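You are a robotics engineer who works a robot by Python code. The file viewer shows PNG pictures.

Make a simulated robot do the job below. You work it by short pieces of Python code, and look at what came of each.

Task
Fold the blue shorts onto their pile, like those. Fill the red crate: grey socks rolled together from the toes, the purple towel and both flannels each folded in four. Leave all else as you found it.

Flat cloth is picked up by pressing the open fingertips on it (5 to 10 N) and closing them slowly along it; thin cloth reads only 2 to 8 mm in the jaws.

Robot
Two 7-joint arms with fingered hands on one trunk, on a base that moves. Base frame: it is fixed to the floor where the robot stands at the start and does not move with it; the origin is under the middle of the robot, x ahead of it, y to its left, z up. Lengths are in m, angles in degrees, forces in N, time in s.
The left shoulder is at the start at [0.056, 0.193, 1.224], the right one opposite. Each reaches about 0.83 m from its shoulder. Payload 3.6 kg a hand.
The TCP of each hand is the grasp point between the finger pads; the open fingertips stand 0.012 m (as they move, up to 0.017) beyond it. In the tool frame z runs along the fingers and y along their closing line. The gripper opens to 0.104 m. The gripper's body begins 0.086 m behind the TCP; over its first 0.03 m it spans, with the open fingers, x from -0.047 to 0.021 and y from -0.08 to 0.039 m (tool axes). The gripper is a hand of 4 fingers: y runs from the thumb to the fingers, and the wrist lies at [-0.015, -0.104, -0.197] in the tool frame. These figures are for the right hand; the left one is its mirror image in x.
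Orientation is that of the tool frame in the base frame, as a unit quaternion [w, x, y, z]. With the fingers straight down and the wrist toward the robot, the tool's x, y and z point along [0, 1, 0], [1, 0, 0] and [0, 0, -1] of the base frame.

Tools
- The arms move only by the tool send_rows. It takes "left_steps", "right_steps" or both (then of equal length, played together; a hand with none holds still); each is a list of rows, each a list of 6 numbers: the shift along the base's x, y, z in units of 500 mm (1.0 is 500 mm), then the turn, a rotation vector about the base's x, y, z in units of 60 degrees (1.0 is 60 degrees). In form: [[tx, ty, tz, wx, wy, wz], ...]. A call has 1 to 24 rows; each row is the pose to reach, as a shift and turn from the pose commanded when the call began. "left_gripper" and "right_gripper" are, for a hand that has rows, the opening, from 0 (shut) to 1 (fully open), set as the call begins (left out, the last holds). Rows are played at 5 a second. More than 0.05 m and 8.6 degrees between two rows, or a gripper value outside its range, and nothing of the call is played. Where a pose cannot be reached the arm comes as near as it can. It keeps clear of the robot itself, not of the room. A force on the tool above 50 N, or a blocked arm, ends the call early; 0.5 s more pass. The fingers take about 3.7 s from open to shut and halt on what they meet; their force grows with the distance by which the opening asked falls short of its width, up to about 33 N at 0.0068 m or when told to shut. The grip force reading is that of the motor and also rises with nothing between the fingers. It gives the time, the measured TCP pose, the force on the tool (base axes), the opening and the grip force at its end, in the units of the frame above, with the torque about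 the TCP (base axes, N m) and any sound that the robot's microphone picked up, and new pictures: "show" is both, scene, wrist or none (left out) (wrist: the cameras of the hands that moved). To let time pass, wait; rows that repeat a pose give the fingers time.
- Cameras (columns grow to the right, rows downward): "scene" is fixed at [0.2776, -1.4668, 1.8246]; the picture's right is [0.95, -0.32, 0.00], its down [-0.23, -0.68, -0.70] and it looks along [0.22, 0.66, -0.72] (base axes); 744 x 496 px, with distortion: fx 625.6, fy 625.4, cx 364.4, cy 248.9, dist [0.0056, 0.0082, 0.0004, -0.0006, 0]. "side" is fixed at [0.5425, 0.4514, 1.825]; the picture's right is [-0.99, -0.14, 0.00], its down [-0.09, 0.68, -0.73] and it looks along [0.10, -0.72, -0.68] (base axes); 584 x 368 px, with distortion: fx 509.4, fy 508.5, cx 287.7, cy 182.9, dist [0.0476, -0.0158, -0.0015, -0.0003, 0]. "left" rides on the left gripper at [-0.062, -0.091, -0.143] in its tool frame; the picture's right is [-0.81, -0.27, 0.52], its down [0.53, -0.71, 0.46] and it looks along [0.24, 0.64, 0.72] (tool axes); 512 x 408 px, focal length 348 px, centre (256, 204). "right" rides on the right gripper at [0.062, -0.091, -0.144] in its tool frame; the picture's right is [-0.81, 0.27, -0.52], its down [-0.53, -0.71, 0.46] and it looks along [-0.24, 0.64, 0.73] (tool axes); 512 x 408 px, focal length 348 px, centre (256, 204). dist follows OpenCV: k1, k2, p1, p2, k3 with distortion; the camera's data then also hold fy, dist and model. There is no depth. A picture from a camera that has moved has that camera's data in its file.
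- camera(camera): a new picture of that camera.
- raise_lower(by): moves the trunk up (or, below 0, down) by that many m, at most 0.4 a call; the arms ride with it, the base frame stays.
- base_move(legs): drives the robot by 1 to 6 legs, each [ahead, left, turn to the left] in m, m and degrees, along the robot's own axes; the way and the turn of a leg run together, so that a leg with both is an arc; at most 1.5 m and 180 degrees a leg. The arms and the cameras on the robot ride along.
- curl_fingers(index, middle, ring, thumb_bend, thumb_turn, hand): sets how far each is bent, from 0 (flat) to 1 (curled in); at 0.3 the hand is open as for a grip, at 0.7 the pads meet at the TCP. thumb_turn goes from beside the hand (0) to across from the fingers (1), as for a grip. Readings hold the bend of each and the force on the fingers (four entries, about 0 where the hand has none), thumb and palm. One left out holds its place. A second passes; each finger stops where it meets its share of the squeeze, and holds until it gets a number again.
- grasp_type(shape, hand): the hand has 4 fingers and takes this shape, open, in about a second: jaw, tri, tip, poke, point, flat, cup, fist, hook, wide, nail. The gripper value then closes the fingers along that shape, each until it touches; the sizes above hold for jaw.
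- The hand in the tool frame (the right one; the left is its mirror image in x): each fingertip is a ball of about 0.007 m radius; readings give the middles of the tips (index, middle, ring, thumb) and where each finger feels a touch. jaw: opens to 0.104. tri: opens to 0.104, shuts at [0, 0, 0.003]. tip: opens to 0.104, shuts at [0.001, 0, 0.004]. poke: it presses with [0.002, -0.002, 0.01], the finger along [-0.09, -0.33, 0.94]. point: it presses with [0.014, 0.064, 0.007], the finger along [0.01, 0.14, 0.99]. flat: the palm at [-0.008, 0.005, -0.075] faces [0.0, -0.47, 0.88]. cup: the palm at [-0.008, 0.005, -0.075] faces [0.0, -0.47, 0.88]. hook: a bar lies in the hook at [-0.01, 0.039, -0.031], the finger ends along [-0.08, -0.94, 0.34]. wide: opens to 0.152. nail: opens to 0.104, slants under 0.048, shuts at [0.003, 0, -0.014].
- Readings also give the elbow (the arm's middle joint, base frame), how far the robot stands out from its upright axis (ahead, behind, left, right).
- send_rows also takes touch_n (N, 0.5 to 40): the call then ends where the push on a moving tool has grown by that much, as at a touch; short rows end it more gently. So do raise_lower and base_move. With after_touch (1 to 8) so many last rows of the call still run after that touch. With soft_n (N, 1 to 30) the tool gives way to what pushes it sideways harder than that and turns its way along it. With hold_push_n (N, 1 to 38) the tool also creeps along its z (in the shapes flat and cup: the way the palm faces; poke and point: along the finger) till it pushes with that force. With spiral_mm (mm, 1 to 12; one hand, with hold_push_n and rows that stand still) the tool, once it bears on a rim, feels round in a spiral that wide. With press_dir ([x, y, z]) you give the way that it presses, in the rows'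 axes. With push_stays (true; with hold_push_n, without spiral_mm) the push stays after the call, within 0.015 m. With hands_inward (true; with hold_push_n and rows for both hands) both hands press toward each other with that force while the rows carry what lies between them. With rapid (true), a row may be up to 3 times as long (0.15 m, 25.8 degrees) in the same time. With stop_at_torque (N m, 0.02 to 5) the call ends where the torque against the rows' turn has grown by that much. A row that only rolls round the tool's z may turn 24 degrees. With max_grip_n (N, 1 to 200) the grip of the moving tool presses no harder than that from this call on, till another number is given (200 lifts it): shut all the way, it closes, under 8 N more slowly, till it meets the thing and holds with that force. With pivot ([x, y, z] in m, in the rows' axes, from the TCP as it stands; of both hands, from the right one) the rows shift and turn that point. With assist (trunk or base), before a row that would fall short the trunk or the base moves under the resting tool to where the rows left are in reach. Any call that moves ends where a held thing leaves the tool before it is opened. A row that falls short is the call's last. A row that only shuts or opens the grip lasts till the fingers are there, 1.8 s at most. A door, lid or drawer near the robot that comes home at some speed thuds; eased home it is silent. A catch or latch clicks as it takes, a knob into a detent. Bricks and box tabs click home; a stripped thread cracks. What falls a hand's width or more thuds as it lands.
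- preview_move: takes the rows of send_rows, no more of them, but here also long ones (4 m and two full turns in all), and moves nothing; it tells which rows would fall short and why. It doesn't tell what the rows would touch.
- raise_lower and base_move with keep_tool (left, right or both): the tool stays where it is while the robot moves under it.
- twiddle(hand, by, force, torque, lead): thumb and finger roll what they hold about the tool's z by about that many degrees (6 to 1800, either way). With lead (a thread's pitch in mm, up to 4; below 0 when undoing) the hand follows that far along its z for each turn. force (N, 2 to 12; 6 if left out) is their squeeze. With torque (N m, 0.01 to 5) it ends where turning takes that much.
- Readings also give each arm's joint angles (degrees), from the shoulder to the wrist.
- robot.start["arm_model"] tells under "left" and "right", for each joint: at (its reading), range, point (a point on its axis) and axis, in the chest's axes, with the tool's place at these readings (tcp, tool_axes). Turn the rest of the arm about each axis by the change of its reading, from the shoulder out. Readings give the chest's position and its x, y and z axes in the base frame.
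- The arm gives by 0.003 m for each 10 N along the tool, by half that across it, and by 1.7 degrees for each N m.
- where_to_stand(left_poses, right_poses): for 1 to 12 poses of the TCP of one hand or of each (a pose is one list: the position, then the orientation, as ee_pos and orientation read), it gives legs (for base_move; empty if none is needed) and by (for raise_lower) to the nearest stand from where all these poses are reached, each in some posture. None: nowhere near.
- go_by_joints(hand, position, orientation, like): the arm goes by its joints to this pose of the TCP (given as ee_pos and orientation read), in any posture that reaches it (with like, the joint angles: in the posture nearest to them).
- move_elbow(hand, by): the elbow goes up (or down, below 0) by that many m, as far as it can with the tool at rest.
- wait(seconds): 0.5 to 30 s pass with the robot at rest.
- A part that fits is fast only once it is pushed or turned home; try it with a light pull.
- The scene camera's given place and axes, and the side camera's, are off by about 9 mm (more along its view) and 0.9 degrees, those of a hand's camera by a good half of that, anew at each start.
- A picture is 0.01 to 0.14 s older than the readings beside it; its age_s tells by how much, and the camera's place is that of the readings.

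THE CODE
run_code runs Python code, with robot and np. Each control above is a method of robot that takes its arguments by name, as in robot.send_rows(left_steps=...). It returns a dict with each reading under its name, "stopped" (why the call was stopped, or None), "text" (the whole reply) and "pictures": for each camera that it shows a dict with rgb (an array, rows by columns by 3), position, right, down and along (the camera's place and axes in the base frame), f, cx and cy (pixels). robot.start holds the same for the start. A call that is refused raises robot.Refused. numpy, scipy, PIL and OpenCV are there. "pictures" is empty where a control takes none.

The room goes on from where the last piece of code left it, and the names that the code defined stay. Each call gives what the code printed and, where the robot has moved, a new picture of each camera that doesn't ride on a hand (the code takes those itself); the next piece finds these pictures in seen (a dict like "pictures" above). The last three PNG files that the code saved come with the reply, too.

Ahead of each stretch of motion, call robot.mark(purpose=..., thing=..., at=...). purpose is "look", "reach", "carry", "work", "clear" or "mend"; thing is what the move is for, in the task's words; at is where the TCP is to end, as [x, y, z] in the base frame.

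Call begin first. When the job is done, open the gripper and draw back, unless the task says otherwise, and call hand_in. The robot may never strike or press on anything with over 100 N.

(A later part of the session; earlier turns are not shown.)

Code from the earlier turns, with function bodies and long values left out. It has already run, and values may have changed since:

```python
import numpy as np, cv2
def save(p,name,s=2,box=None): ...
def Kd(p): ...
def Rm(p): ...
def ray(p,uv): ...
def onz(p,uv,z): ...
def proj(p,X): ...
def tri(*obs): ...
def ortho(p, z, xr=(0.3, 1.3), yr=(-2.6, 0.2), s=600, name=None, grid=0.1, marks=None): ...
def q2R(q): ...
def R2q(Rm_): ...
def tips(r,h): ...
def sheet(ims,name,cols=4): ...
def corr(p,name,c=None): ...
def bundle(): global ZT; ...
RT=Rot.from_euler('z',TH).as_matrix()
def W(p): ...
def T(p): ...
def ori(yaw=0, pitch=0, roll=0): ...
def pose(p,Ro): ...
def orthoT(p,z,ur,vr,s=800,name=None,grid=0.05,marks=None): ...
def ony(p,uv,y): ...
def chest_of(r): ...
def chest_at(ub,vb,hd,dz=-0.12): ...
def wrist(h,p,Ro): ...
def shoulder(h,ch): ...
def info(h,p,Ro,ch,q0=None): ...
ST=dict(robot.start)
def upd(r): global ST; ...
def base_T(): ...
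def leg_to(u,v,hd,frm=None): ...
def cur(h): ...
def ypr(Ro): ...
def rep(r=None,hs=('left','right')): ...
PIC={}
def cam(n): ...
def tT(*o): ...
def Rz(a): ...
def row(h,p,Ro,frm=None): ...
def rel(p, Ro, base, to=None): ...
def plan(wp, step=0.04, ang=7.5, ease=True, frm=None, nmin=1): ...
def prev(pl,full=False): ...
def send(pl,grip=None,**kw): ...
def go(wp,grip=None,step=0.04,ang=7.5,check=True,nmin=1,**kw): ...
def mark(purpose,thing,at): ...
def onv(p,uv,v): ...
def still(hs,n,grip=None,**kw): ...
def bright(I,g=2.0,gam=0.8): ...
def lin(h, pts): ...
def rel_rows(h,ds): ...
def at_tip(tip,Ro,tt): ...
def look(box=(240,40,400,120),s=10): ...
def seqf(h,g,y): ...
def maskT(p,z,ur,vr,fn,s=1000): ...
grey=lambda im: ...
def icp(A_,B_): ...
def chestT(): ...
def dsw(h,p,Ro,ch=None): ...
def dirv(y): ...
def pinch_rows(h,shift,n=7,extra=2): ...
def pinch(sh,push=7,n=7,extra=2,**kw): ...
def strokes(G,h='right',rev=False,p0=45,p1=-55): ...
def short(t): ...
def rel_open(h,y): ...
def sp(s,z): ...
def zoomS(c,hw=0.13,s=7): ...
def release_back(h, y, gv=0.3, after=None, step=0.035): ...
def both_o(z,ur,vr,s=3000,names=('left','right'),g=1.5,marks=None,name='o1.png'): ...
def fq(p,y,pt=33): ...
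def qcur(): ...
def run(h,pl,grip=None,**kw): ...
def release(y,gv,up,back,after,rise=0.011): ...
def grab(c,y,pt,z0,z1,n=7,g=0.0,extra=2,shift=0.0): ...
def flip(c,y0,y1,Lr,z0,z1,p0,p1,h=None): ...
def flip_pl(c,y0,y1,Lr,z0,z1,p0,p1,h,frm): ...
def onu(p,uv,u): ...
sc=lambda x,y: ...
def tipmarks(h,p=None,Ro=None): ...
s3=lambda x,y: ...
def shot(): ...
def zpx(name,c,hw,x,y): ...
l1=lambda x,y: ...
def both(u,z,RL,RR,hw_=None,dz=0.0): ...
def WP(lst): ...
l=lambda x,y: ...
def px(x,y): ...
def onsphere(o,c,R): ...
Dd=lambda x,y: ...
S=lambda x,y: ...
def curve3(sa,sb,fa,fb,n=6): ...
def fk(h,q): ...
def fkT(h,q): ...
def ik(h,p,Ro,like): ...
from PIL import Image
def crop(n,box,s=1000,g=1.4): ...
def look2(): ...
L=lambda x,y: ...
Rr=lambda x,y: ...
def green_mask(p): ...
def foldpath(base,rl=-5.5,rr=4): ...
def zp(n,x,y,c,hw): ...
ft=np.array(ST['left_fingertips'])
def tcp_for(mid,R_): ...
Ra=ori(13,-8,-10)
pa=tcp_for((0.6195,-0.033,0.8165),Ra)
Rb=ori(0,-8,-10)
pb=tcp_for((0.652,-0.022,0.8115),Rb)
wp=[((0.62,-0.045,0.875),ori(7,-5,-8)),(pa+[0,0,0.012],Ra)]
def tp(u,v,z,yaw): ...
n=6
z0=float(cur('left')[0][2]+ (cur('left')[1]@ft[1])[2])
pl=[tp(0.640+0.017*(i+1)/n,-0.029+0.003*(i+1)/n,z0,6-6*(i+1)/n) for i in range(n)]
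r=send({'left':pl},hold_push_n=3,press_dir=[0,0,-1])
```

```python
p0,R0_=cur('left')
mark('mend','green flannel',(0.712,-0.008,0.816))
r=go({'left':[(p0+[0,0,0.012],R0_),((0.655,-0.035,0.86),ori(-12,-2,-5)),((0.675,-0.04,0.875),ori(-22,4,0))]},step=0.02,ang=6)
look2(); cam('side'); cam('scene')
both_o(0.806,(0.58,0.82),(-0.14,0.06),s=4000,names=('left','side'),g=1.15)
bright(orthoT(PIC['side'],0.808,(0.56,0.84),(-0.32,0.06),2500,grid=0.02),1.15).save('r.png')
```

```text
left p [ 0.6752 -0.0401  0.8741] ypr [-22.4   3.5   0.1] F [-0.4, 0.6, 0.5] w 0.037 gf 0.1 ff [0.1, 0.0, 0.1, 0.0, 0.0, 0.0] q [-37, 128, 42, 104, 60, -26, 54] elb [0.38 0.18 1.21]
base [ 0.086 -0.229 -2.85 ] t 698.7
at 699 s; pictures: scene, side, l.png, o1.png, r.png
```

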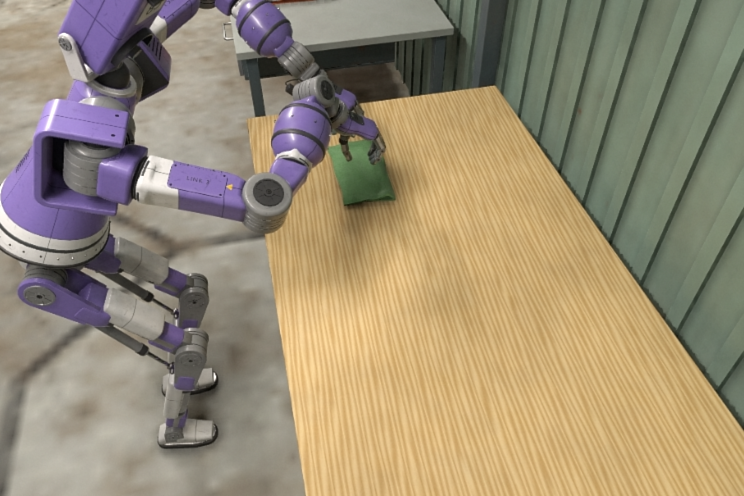

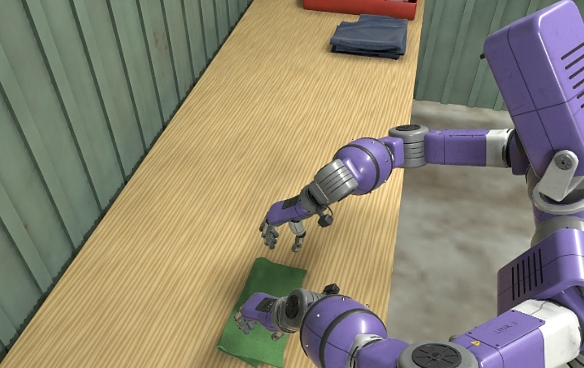

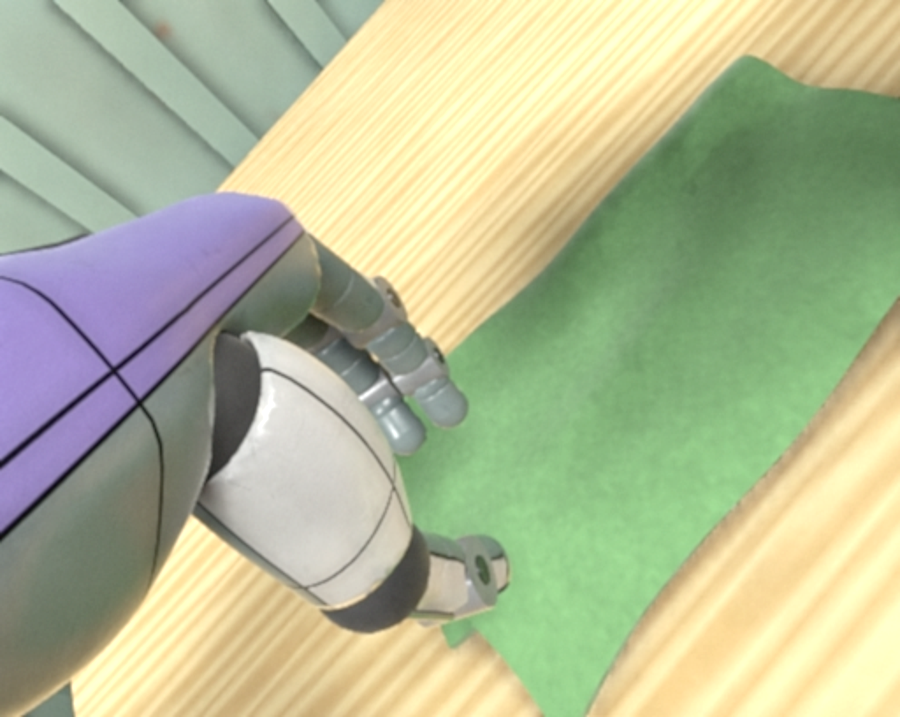

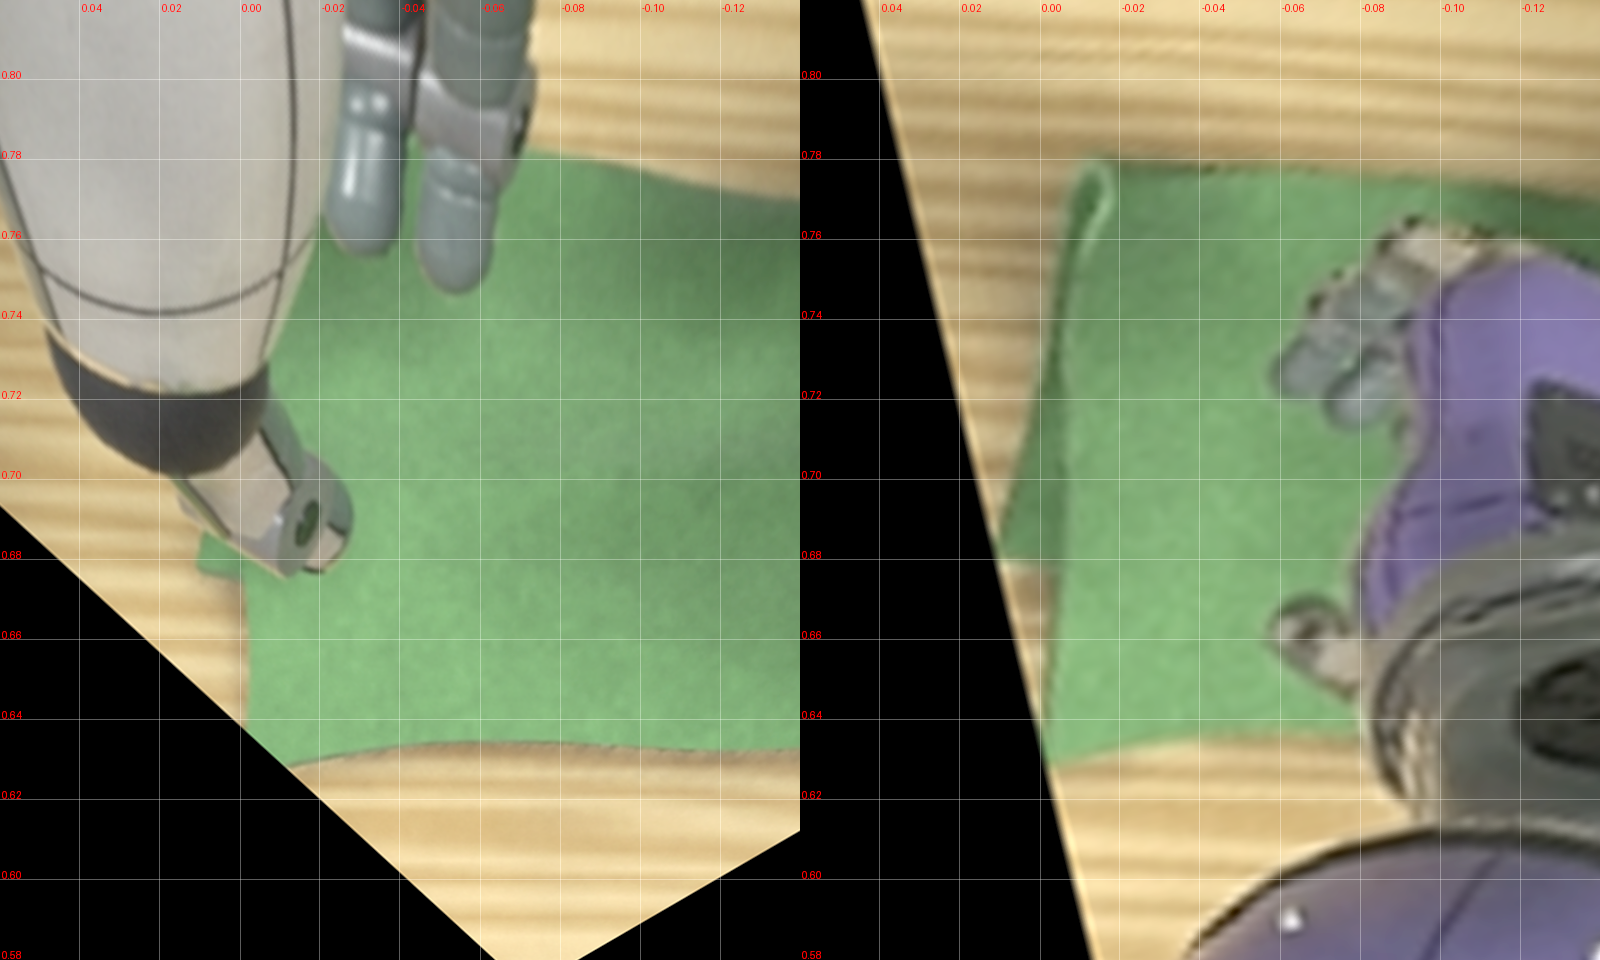

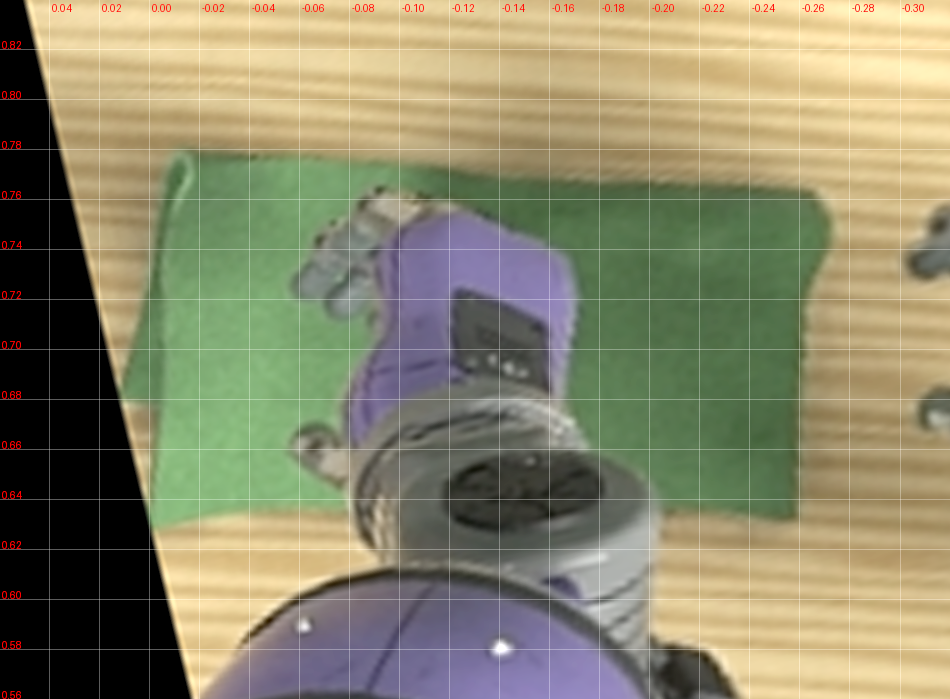

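```python
TH=np.array((0.684,0.0058,0.8112))
def thp(g,yaw,pitch,dz=0,roll=2.5,th=None):
    R_=ori(yaw,pitch,roll); return ((TH if th is None else th)+[0,0,dz]-R_@np.array((-0.0002,-(0.0079+0.052*g),0.0031-0.0011*(g-0.35)/0.65)),R_)
pa,Ra=thp(0.35,-25,4.5); print((pa+ft@Ra.T).round(4))
chk=[thp(0.35,-25,4.5,0.02),thp(0.35,-25,4.5),thp(0.58,-15,3.2),thp(0.8,-8,2.4)]
t=prev(plan({'left':chk},0.02)); print(t); assert 'every row' in t
r=go({'left':[thp(0.35,-25,4.5,0.025),thp(0.35,-25,4.5,0.003)]},step=0.02)
r=send({'left':[thp(0.35,-25,4.5,d) for d in (0.002,0.001,0.0,0.0)]},hold_push_n=6,press_dir=[0,0,-1]); rep(r,['left'])
print(ST['left_torque'],tipmarks('left').round(4),ST.get('left_touch'))
look2(); cam('side')
both_o(0.806,(0.58,0.82),(-0.14,0.06),s=4000,names=('left','side'),g=1.15)
```

```text
[[ 0.7275 -0.0205  0.8144]
 [ 0.7356 -0.0067  0.8146]
 [ 0.7427  0.0086  0.8194]
 [ 0.6834  0.0056  0.8118]]
every row is in reach
left p [ 0.7077 -0.0058  0.8196] ypr [-25.    4.8   2.6] F [0.3, 0.8, 0.7] w 0.037 gf 0.1 ff [0.0, 0.0, 0.1, 0.0, 0.0, 0.0] q [-46, 131, 41, 91, 59, -15, 48] elb [0.4  0.17 1.18]
Traceback (most recent call last):
  File "code263", line 7, in <module>
    r=go({'left':[thp(0.35,-25,4.5,0.025),thp(0.35,-25,4.5,0.003)]},step=0.02)
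  File "code12", line 55, in go
    r=send(pl,grip,**kw); rep(r,list(wp)); return r
                          ~~~^^^^^^^^^^^^
  File "code10", line 21, in rep
    print('base',np.round(base_T(),3),'t',ST['time'], 'sound' if r is not None and 'sound' in r.get('text','') else '')
                 ~~~~~~~~^^^^^^^^^^^^
ValueError: setting an array element with a sequence. The requested array has an inhomogeneous shape after 1 dimensions. The detected shape was (3,) + inhomogeneous part.
at 700 s; pictures: scene, side
```

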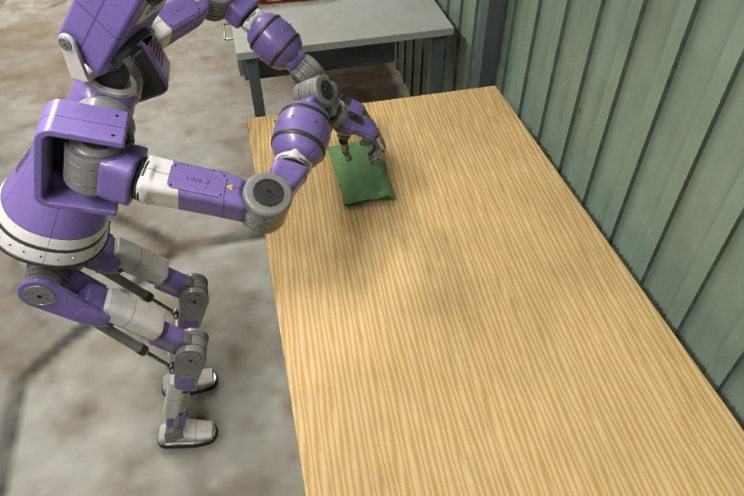

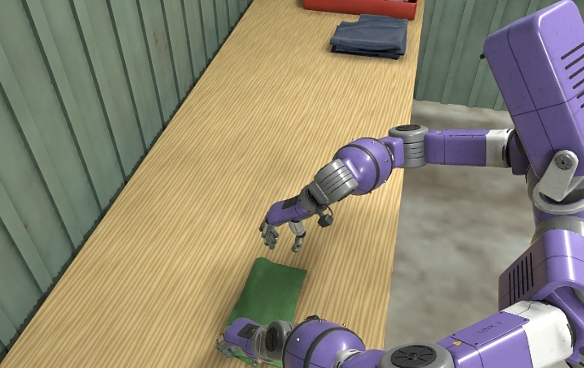

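```python
print(W(np.array([1.,0,0])), ST['robot x, y, heading'])
```

```text
[ 0.9942 -0.1071  0.    ] [0.0606, -0.2368, -9.0]
at 700 s; pictures: none, as the robot has not moved
```

```python
THB=np.array((0.684,0.0058,0.8112)); TH=float(np.arctan2(RT[1,0],RT[0,0])); print(np.degrees(TH),base_T())
def thp(g,yaw,pitch,dz=0,roll=2.5):
    R_=ori(yaw,pitch,roll); return (THB+[0,0,dz]-R_@np.array((-0.0002,-(0.0079+0.052*g),0.0031-0.0011*(g-0.35)/0.65)),R_)
assert abs(base_T()[2]+2.85)<0.05
tq0=np.array(ST['left_torque']); 
r=send({'left':[thp(0.35,-25,4.5,d) for d in (0.002,0.001,0.0,0.0)]},hold_push_n=6,press_dir=[0,0,-1]); rep(r,['left'])
print(tq0,ST['left_torque'],tipmarks('left').round(4),[l for l in r['text'].split('\n') if 'touch' in l])
look2(); cam('side')
both_o(0.806,(0.58,0.82),(-0.14,0.06),s=4000,names=('left','side'),g=1.15)
```

```text
-6.15 (np.float64(0.08562003627909148), np.float64(-0.22894499205609864), np.float64(-2.8499999999999996))
left p [ 0.7071 -0.0052  0.8161] ypr [-25.    4.4   2.5] F [0.0, 0.6, 6.1] w 0.0355 gf 0.0 ff [0.0, 0.0, 0.0, 0.0, 0.0, 0.0] q [-46, 132, 41, 91, 59, -15, 48] elb [0.4  0.17 1.18]
base [ 0.086 -0.229 -2.85 ] t 701.6 
[-0.09  0.06 -0.07] [-0.05, 0.09, -0.07] [[ 0.7272 -0.0205  0.8142]
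 [ 0.7361 -0.0066  0.8151]
 [ 0.7425  0.0086  0.8191]
 [ 0.6832  0.0055  0.8116]] []
at 702 s; pictures: scene, side, r.png, l.png, o1.png
```

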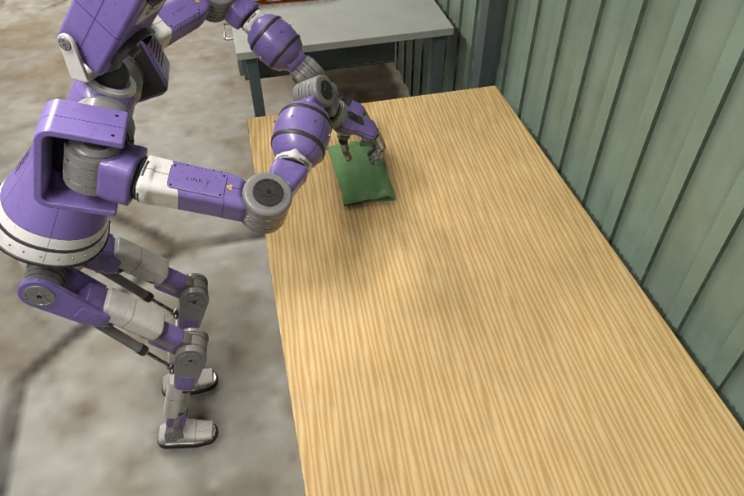

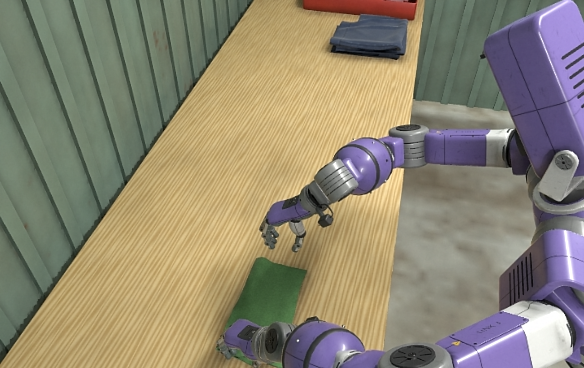

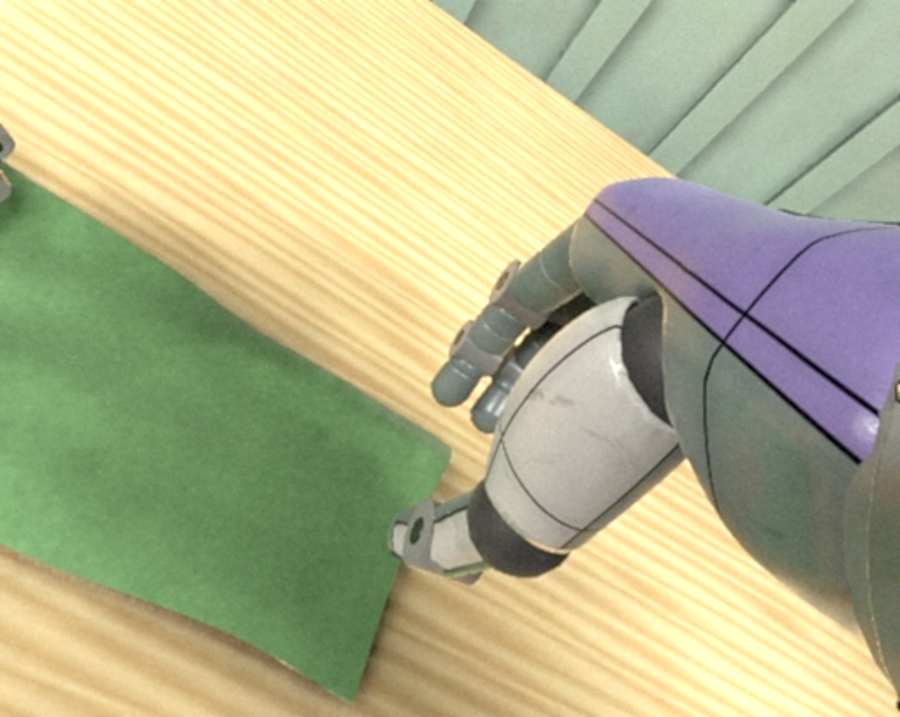

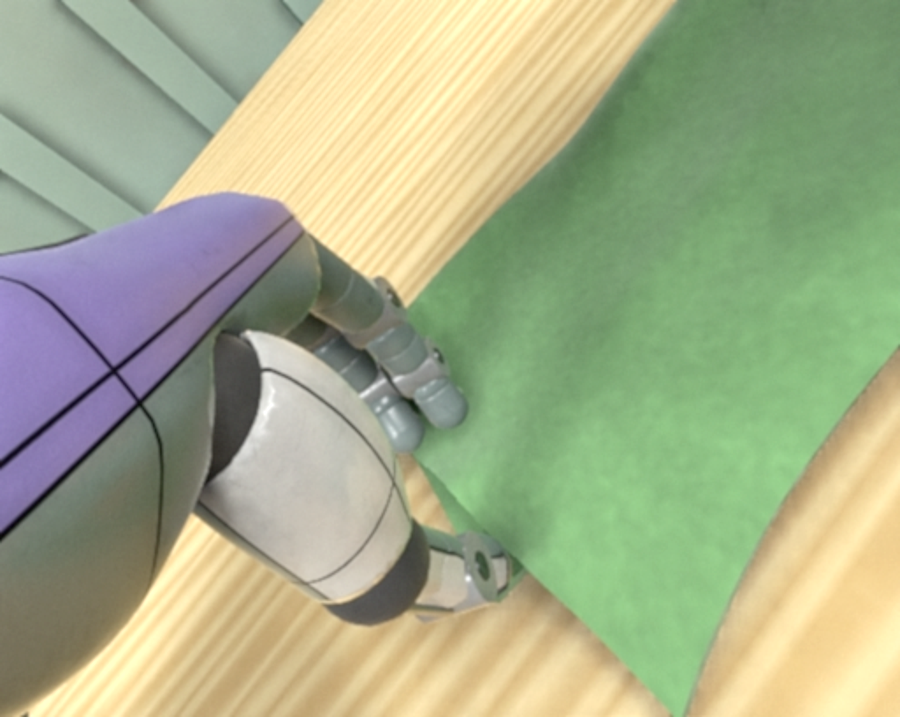

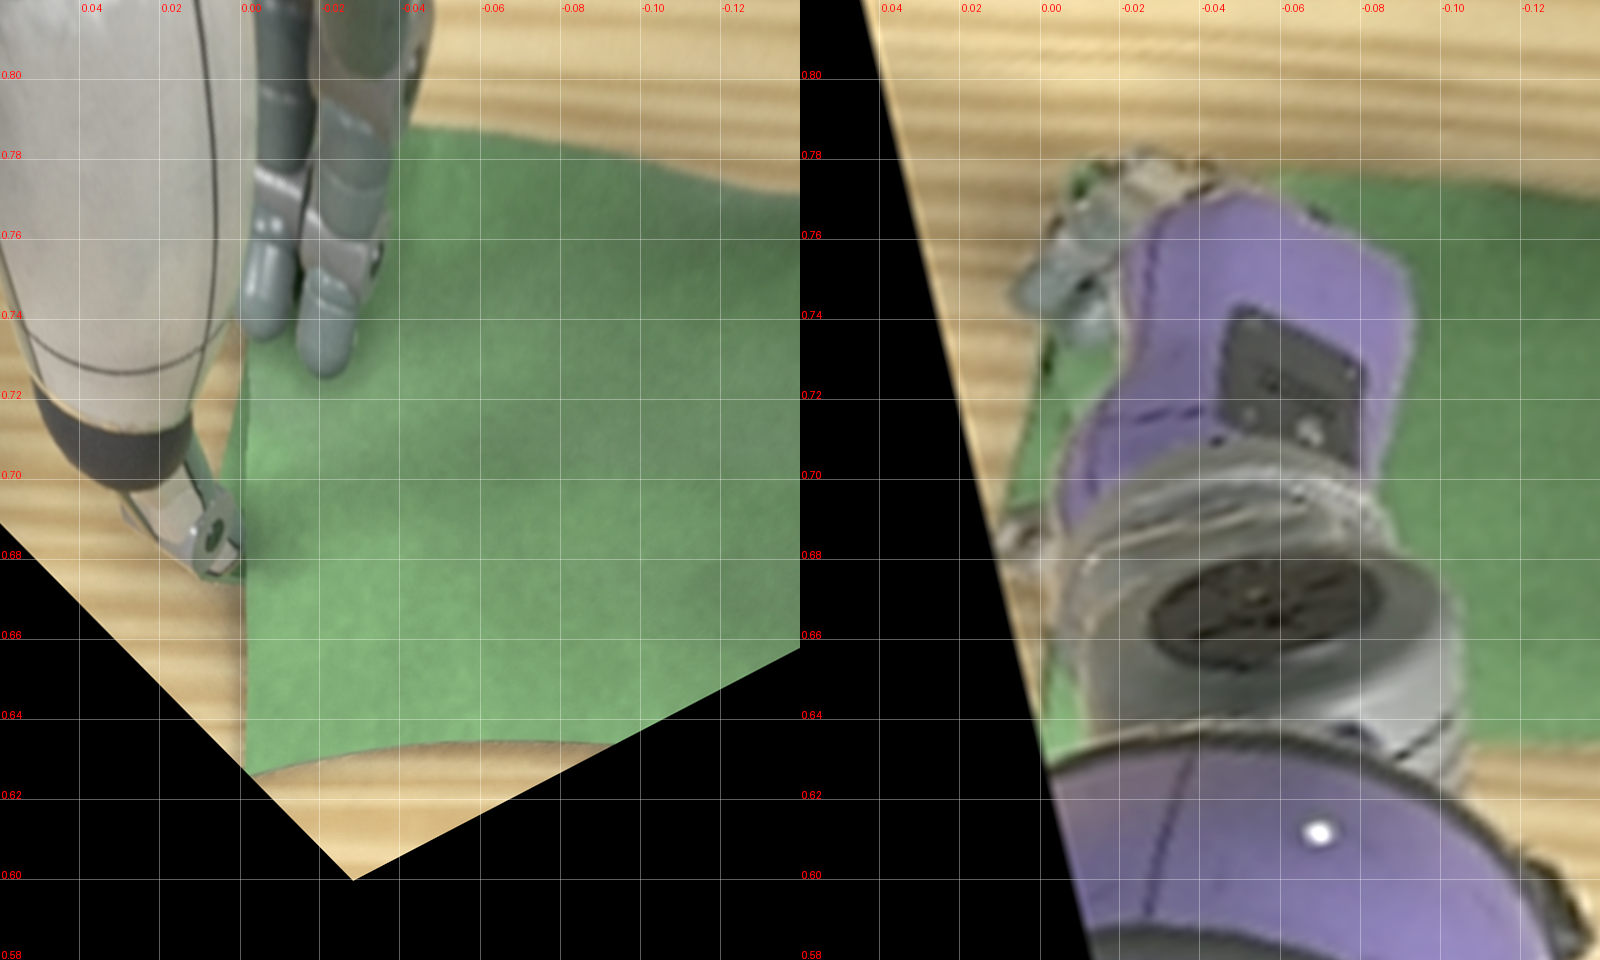

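```python
pz=cur('left')[0][2]-thp(0.35,-25,4.5)[0][2]; print(pz)
n=4
pl=[thp(0.35+0.23*(i+1)/n,-25+9*(i+1)/n,4.5-1.3*(i+1)/n,pz) for i in range(n)]; pl.append(pl[-1])
r=send({'left':pl},grip={'left':0.58},hold_push_n=6,press_dir=[0,0,-1]); rep(r,['left'])
print(ST['left_torque'],tipmarks('left').round(4))
look2(); cam('side')
both_o(0.806,(0.58,0.82),(-0.14,0.06),s=4000,names=('left','side'),g=1.15)
```

```text
-0.00024205955780154387
left p [ 0.7211 -0.0043  0.8145] ypr [-16.    3.6   2.3] F [0.8, 0.2, 4.1] w 0.0302 gf 7.0 ff [0.1, 0.1, 0.0, 0.0, 0.0, 0.1] q [-50, 132, 47, 89, 54, -23, 58] elb [0.41 0.16 1.17]
base [ 0.086 -0.229 -2.85 ] t 703.1 
[-0.11, -0.09, -0.05] [[ 0.7371 -0.0138  0.8131]
 [ 0.7457 -0.0001  0.8138]
 [ 0.7539  0.0148  0.817 ]
 [ 0.7192 -0.0058  0.8184]]
at 704 s; pictures: scene, side, r.png, l.png, o1.png
```

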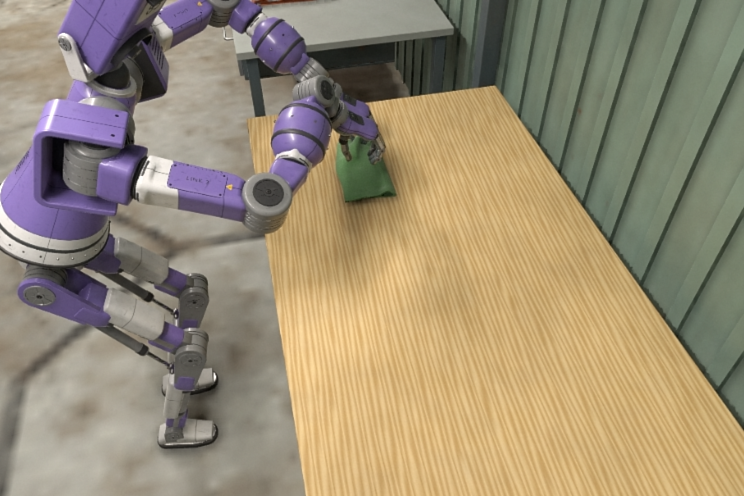

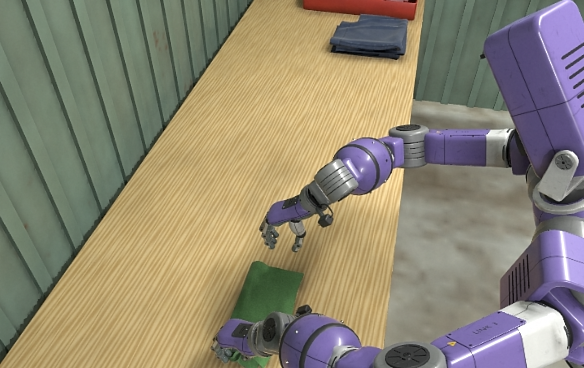

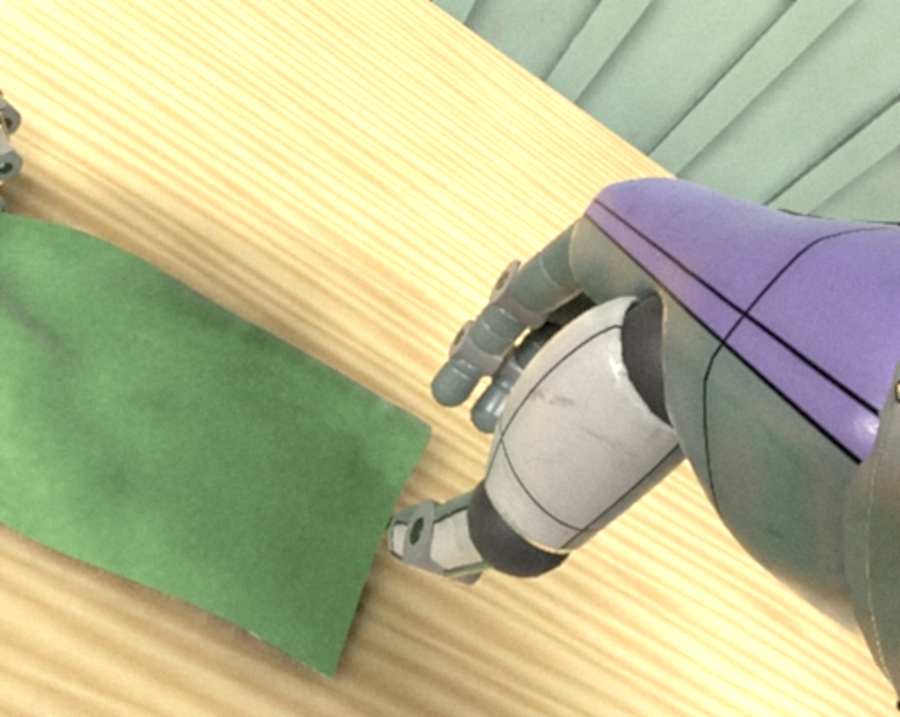

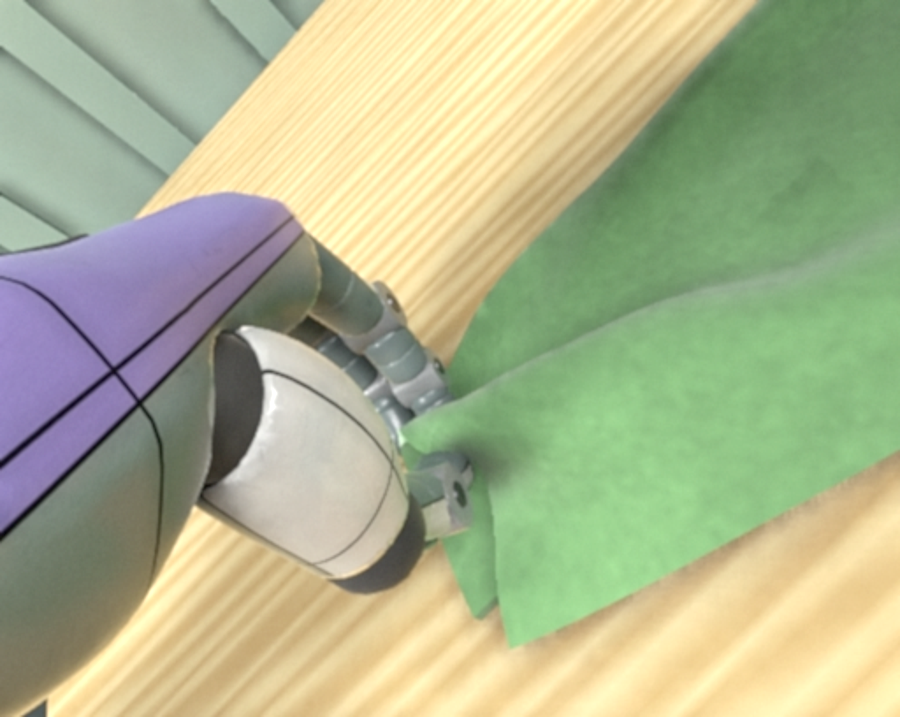

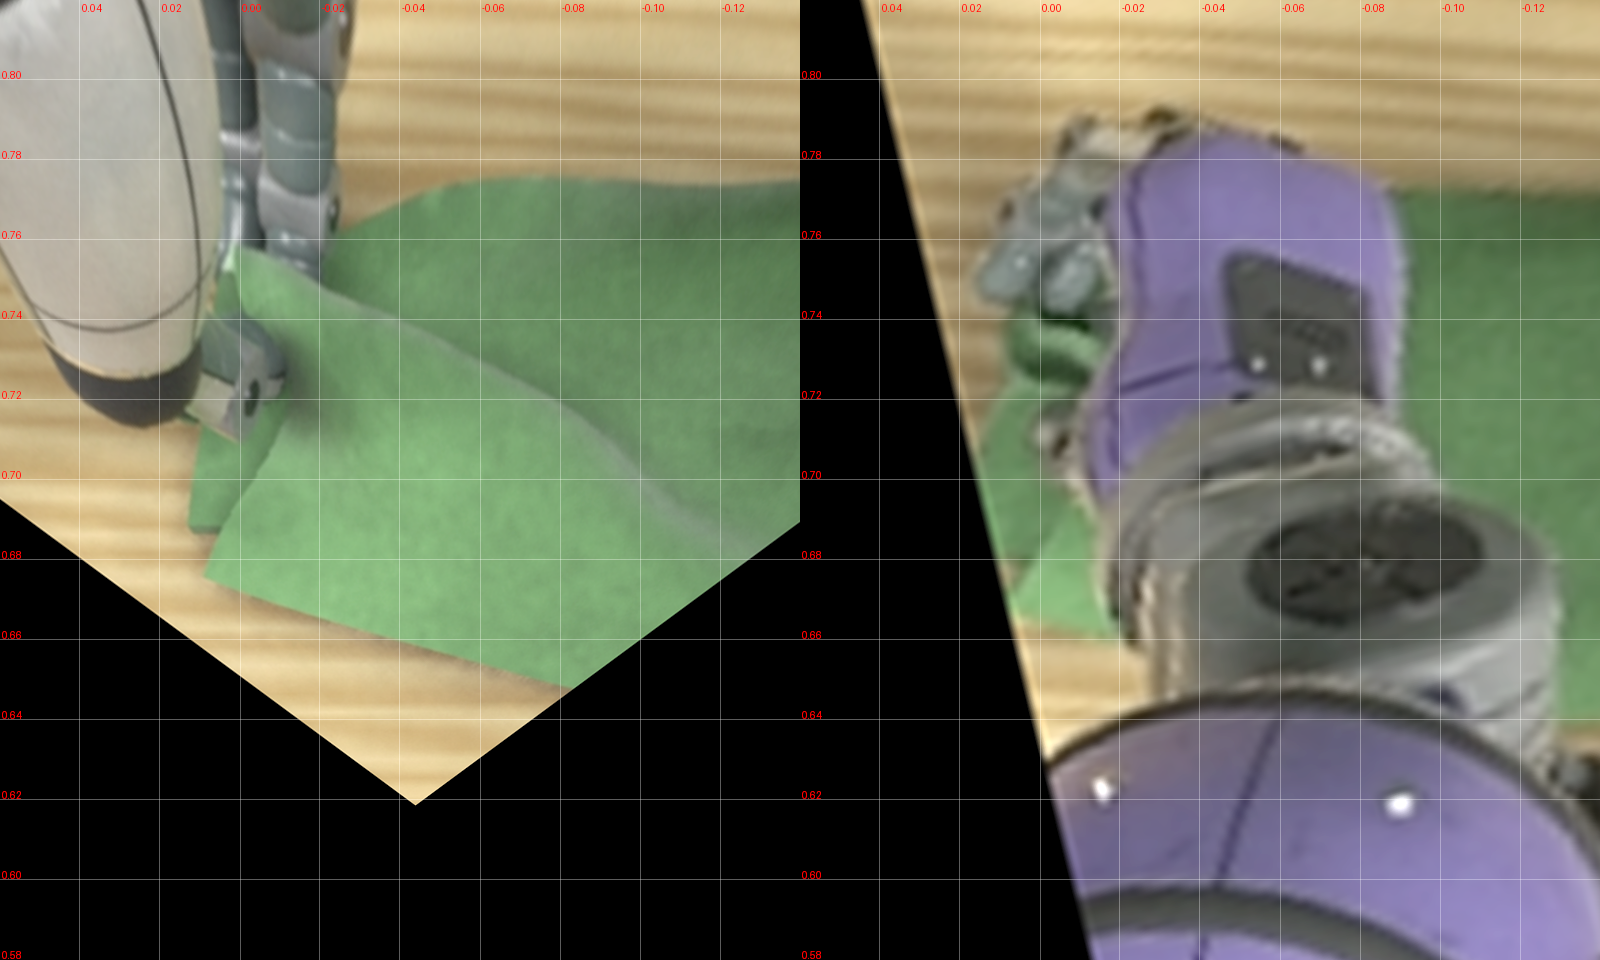

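```python
print('\n'.join(l for l in r['text'].split('\n') if not l.startswith('right')))
cam('scene'); cam('side'); cam('left'); cam('right')
bright(Image.fromarray(PIC['side']['rgb']).crop((200,308,300,368)).resize((1400,840),Image.LANCZOS),1.3).save('s.png')
crop('left',(330,250,630,680),800,1.2).save('l.png')
sheet([bright(orthoT(PIC[n],0.808,(0.58,0.82),(-0.30,0.06),2200,grid=0.02),1.15) for n in ('left','right','scene','side')],'o1.png',2)
```

```text
time: 703.1
left_ee_pos: [0.7165, -0.0815, 0.8145]
left_orientation: [0.015, 0.83, 0.557, 0.034]
left_wrist_force: [0.8, 0.2, 4.1]
left_torque: [-0.11, -0.09, -0.05]
left_grip_width: 0.0302
left_gripper_force: 7.0
left_shape: jaw
left_bend: [0.63, 0.59, 0.56, 0.86, 1.0]
left_finger forces: [0.1, 0.1, 0.0, 0.0, 0.0, 0.1]
left_fingertips: [[-0.0048, 0.0179, 0.0023], [0.0108, 0.0224, 0.0025], [0.0275, 0.0263, 0.0002], [-0.0018, -0.0012, -0.0041]]
left_joint angles: [-50.0, 132.5, 46.9, 89.0, 54.4, -23.4, 58.5]
left_elbow: [0.422, 0.117, 1.167]
left joints allow a turn about the tool's z of: [10.0, -70.0]
trunk travel left (down, up): [-0.38, 0.156]
robot x, y, heading: [0.0606, -0.2368, -9.0]
stands out: [0.68, 0.26, 0.49, 0.32]
chest position: [0.1179, -0.2487, 1.1562]
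chest axes: [[0.8578, -0.1342, -0.4962], [0.1547, 0.988, 0.0001], [0.4902, -0.0768, 0.8682]]
stops so far: 2
at 704 s; pictures: s.png, l.png, o1.png
```

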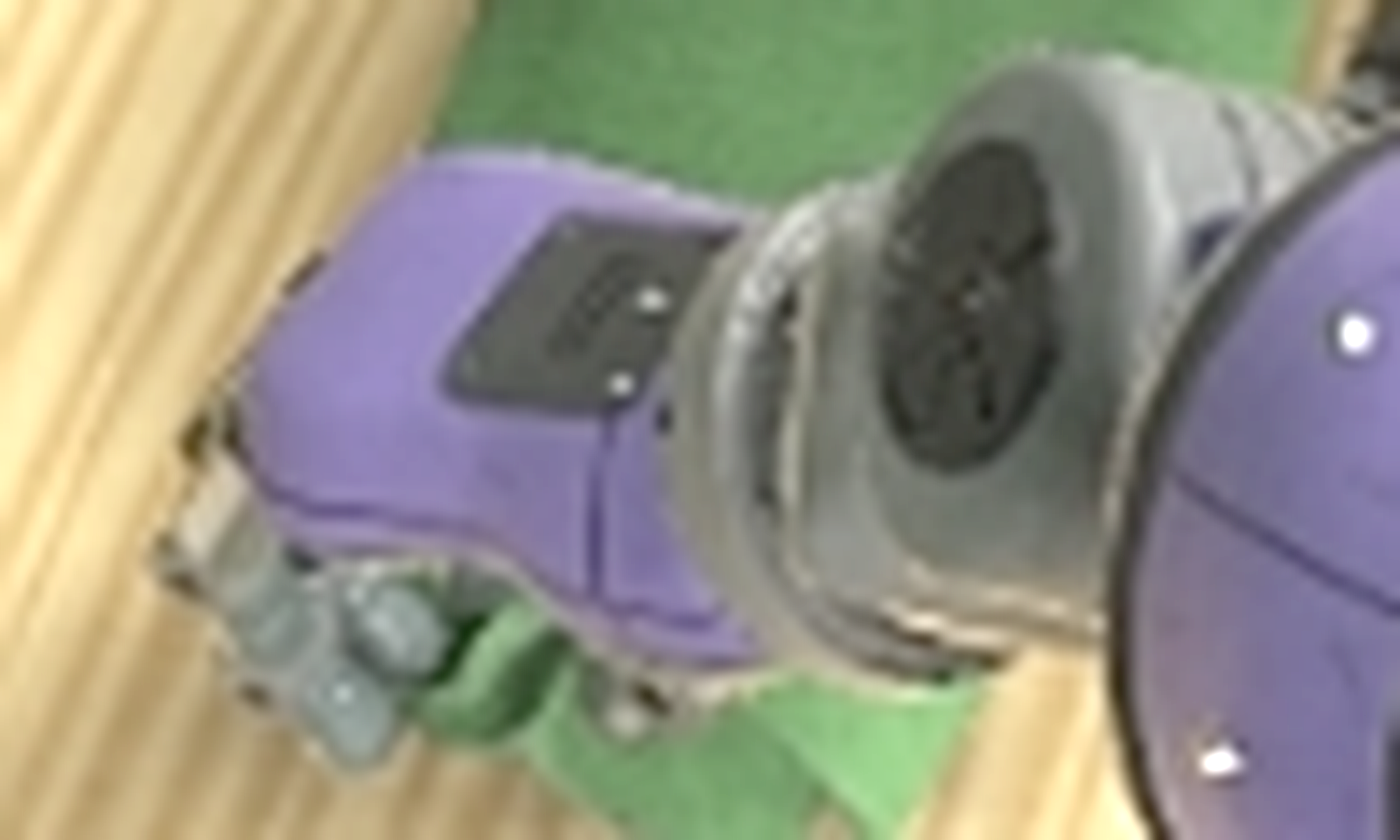

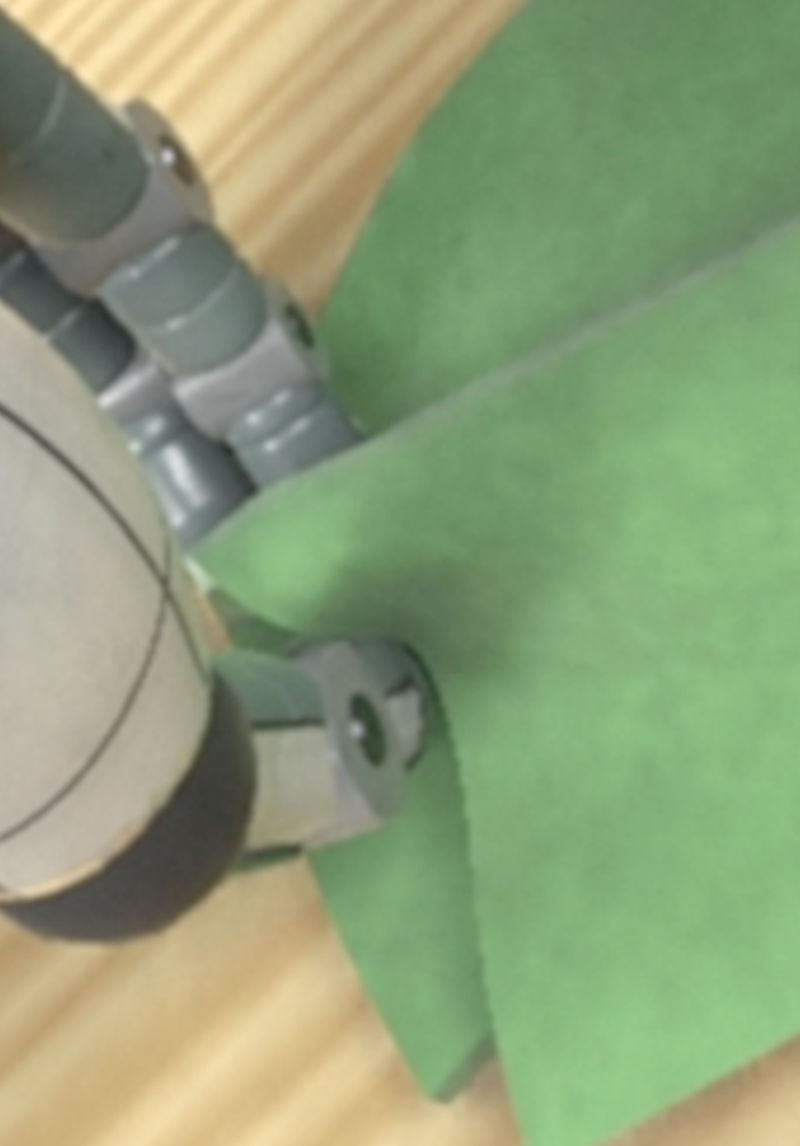

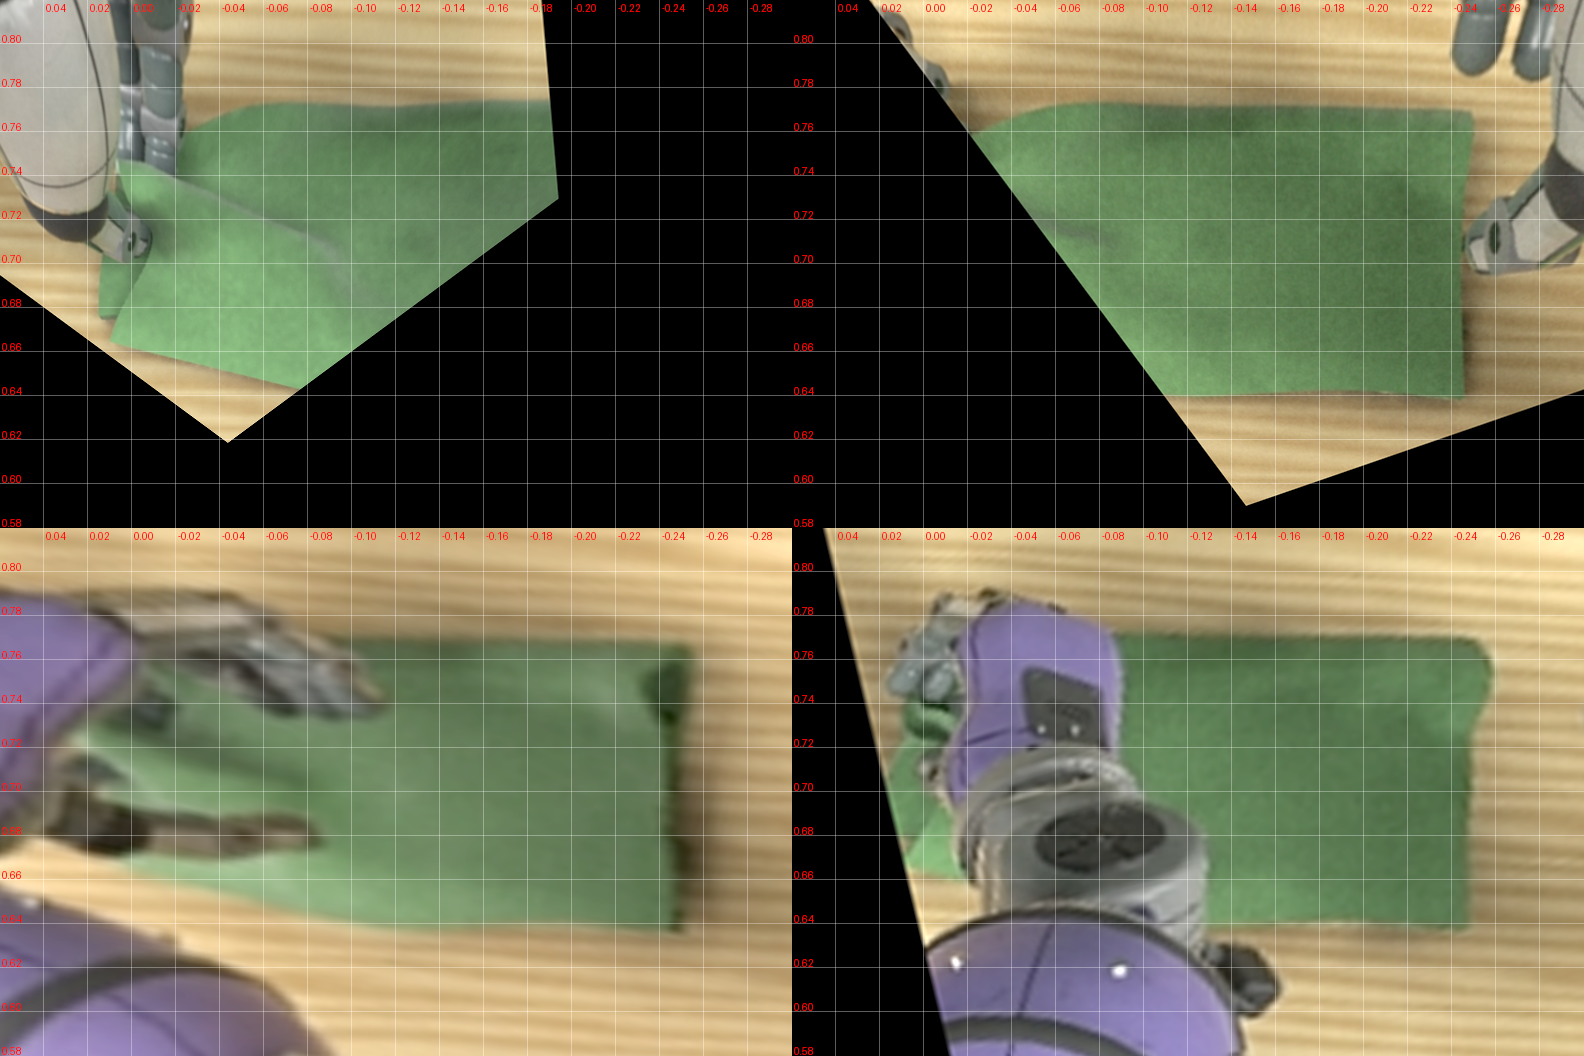

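```python
r=robot.camera(camera='left'); print(r['text'][:900])
if 'left_fingertips' in r: upd(r)
print(tipmarks('left').round(4))
cam('scene'); cam('side'); cam('left'); cam('right')
bright(Image.fromarray(PIC['side']['rgb']).crop((200,308,300,368)).resize((1400,840),Image.LANCZOS),1.3).save('s.png')
crop('left',(330,250,630,680),700,1.2).save('l.png')
```

```text
taken
[[ 0.7371 -0.0138  0.8131]
 [ 0.7457 -0.0001  0.8138]
 [ 0.7539  0.0148  0.817 ]
 [ 0.7192 -0.0058  0.8184]]
at 704 s; pictures: s.png, l.png
```

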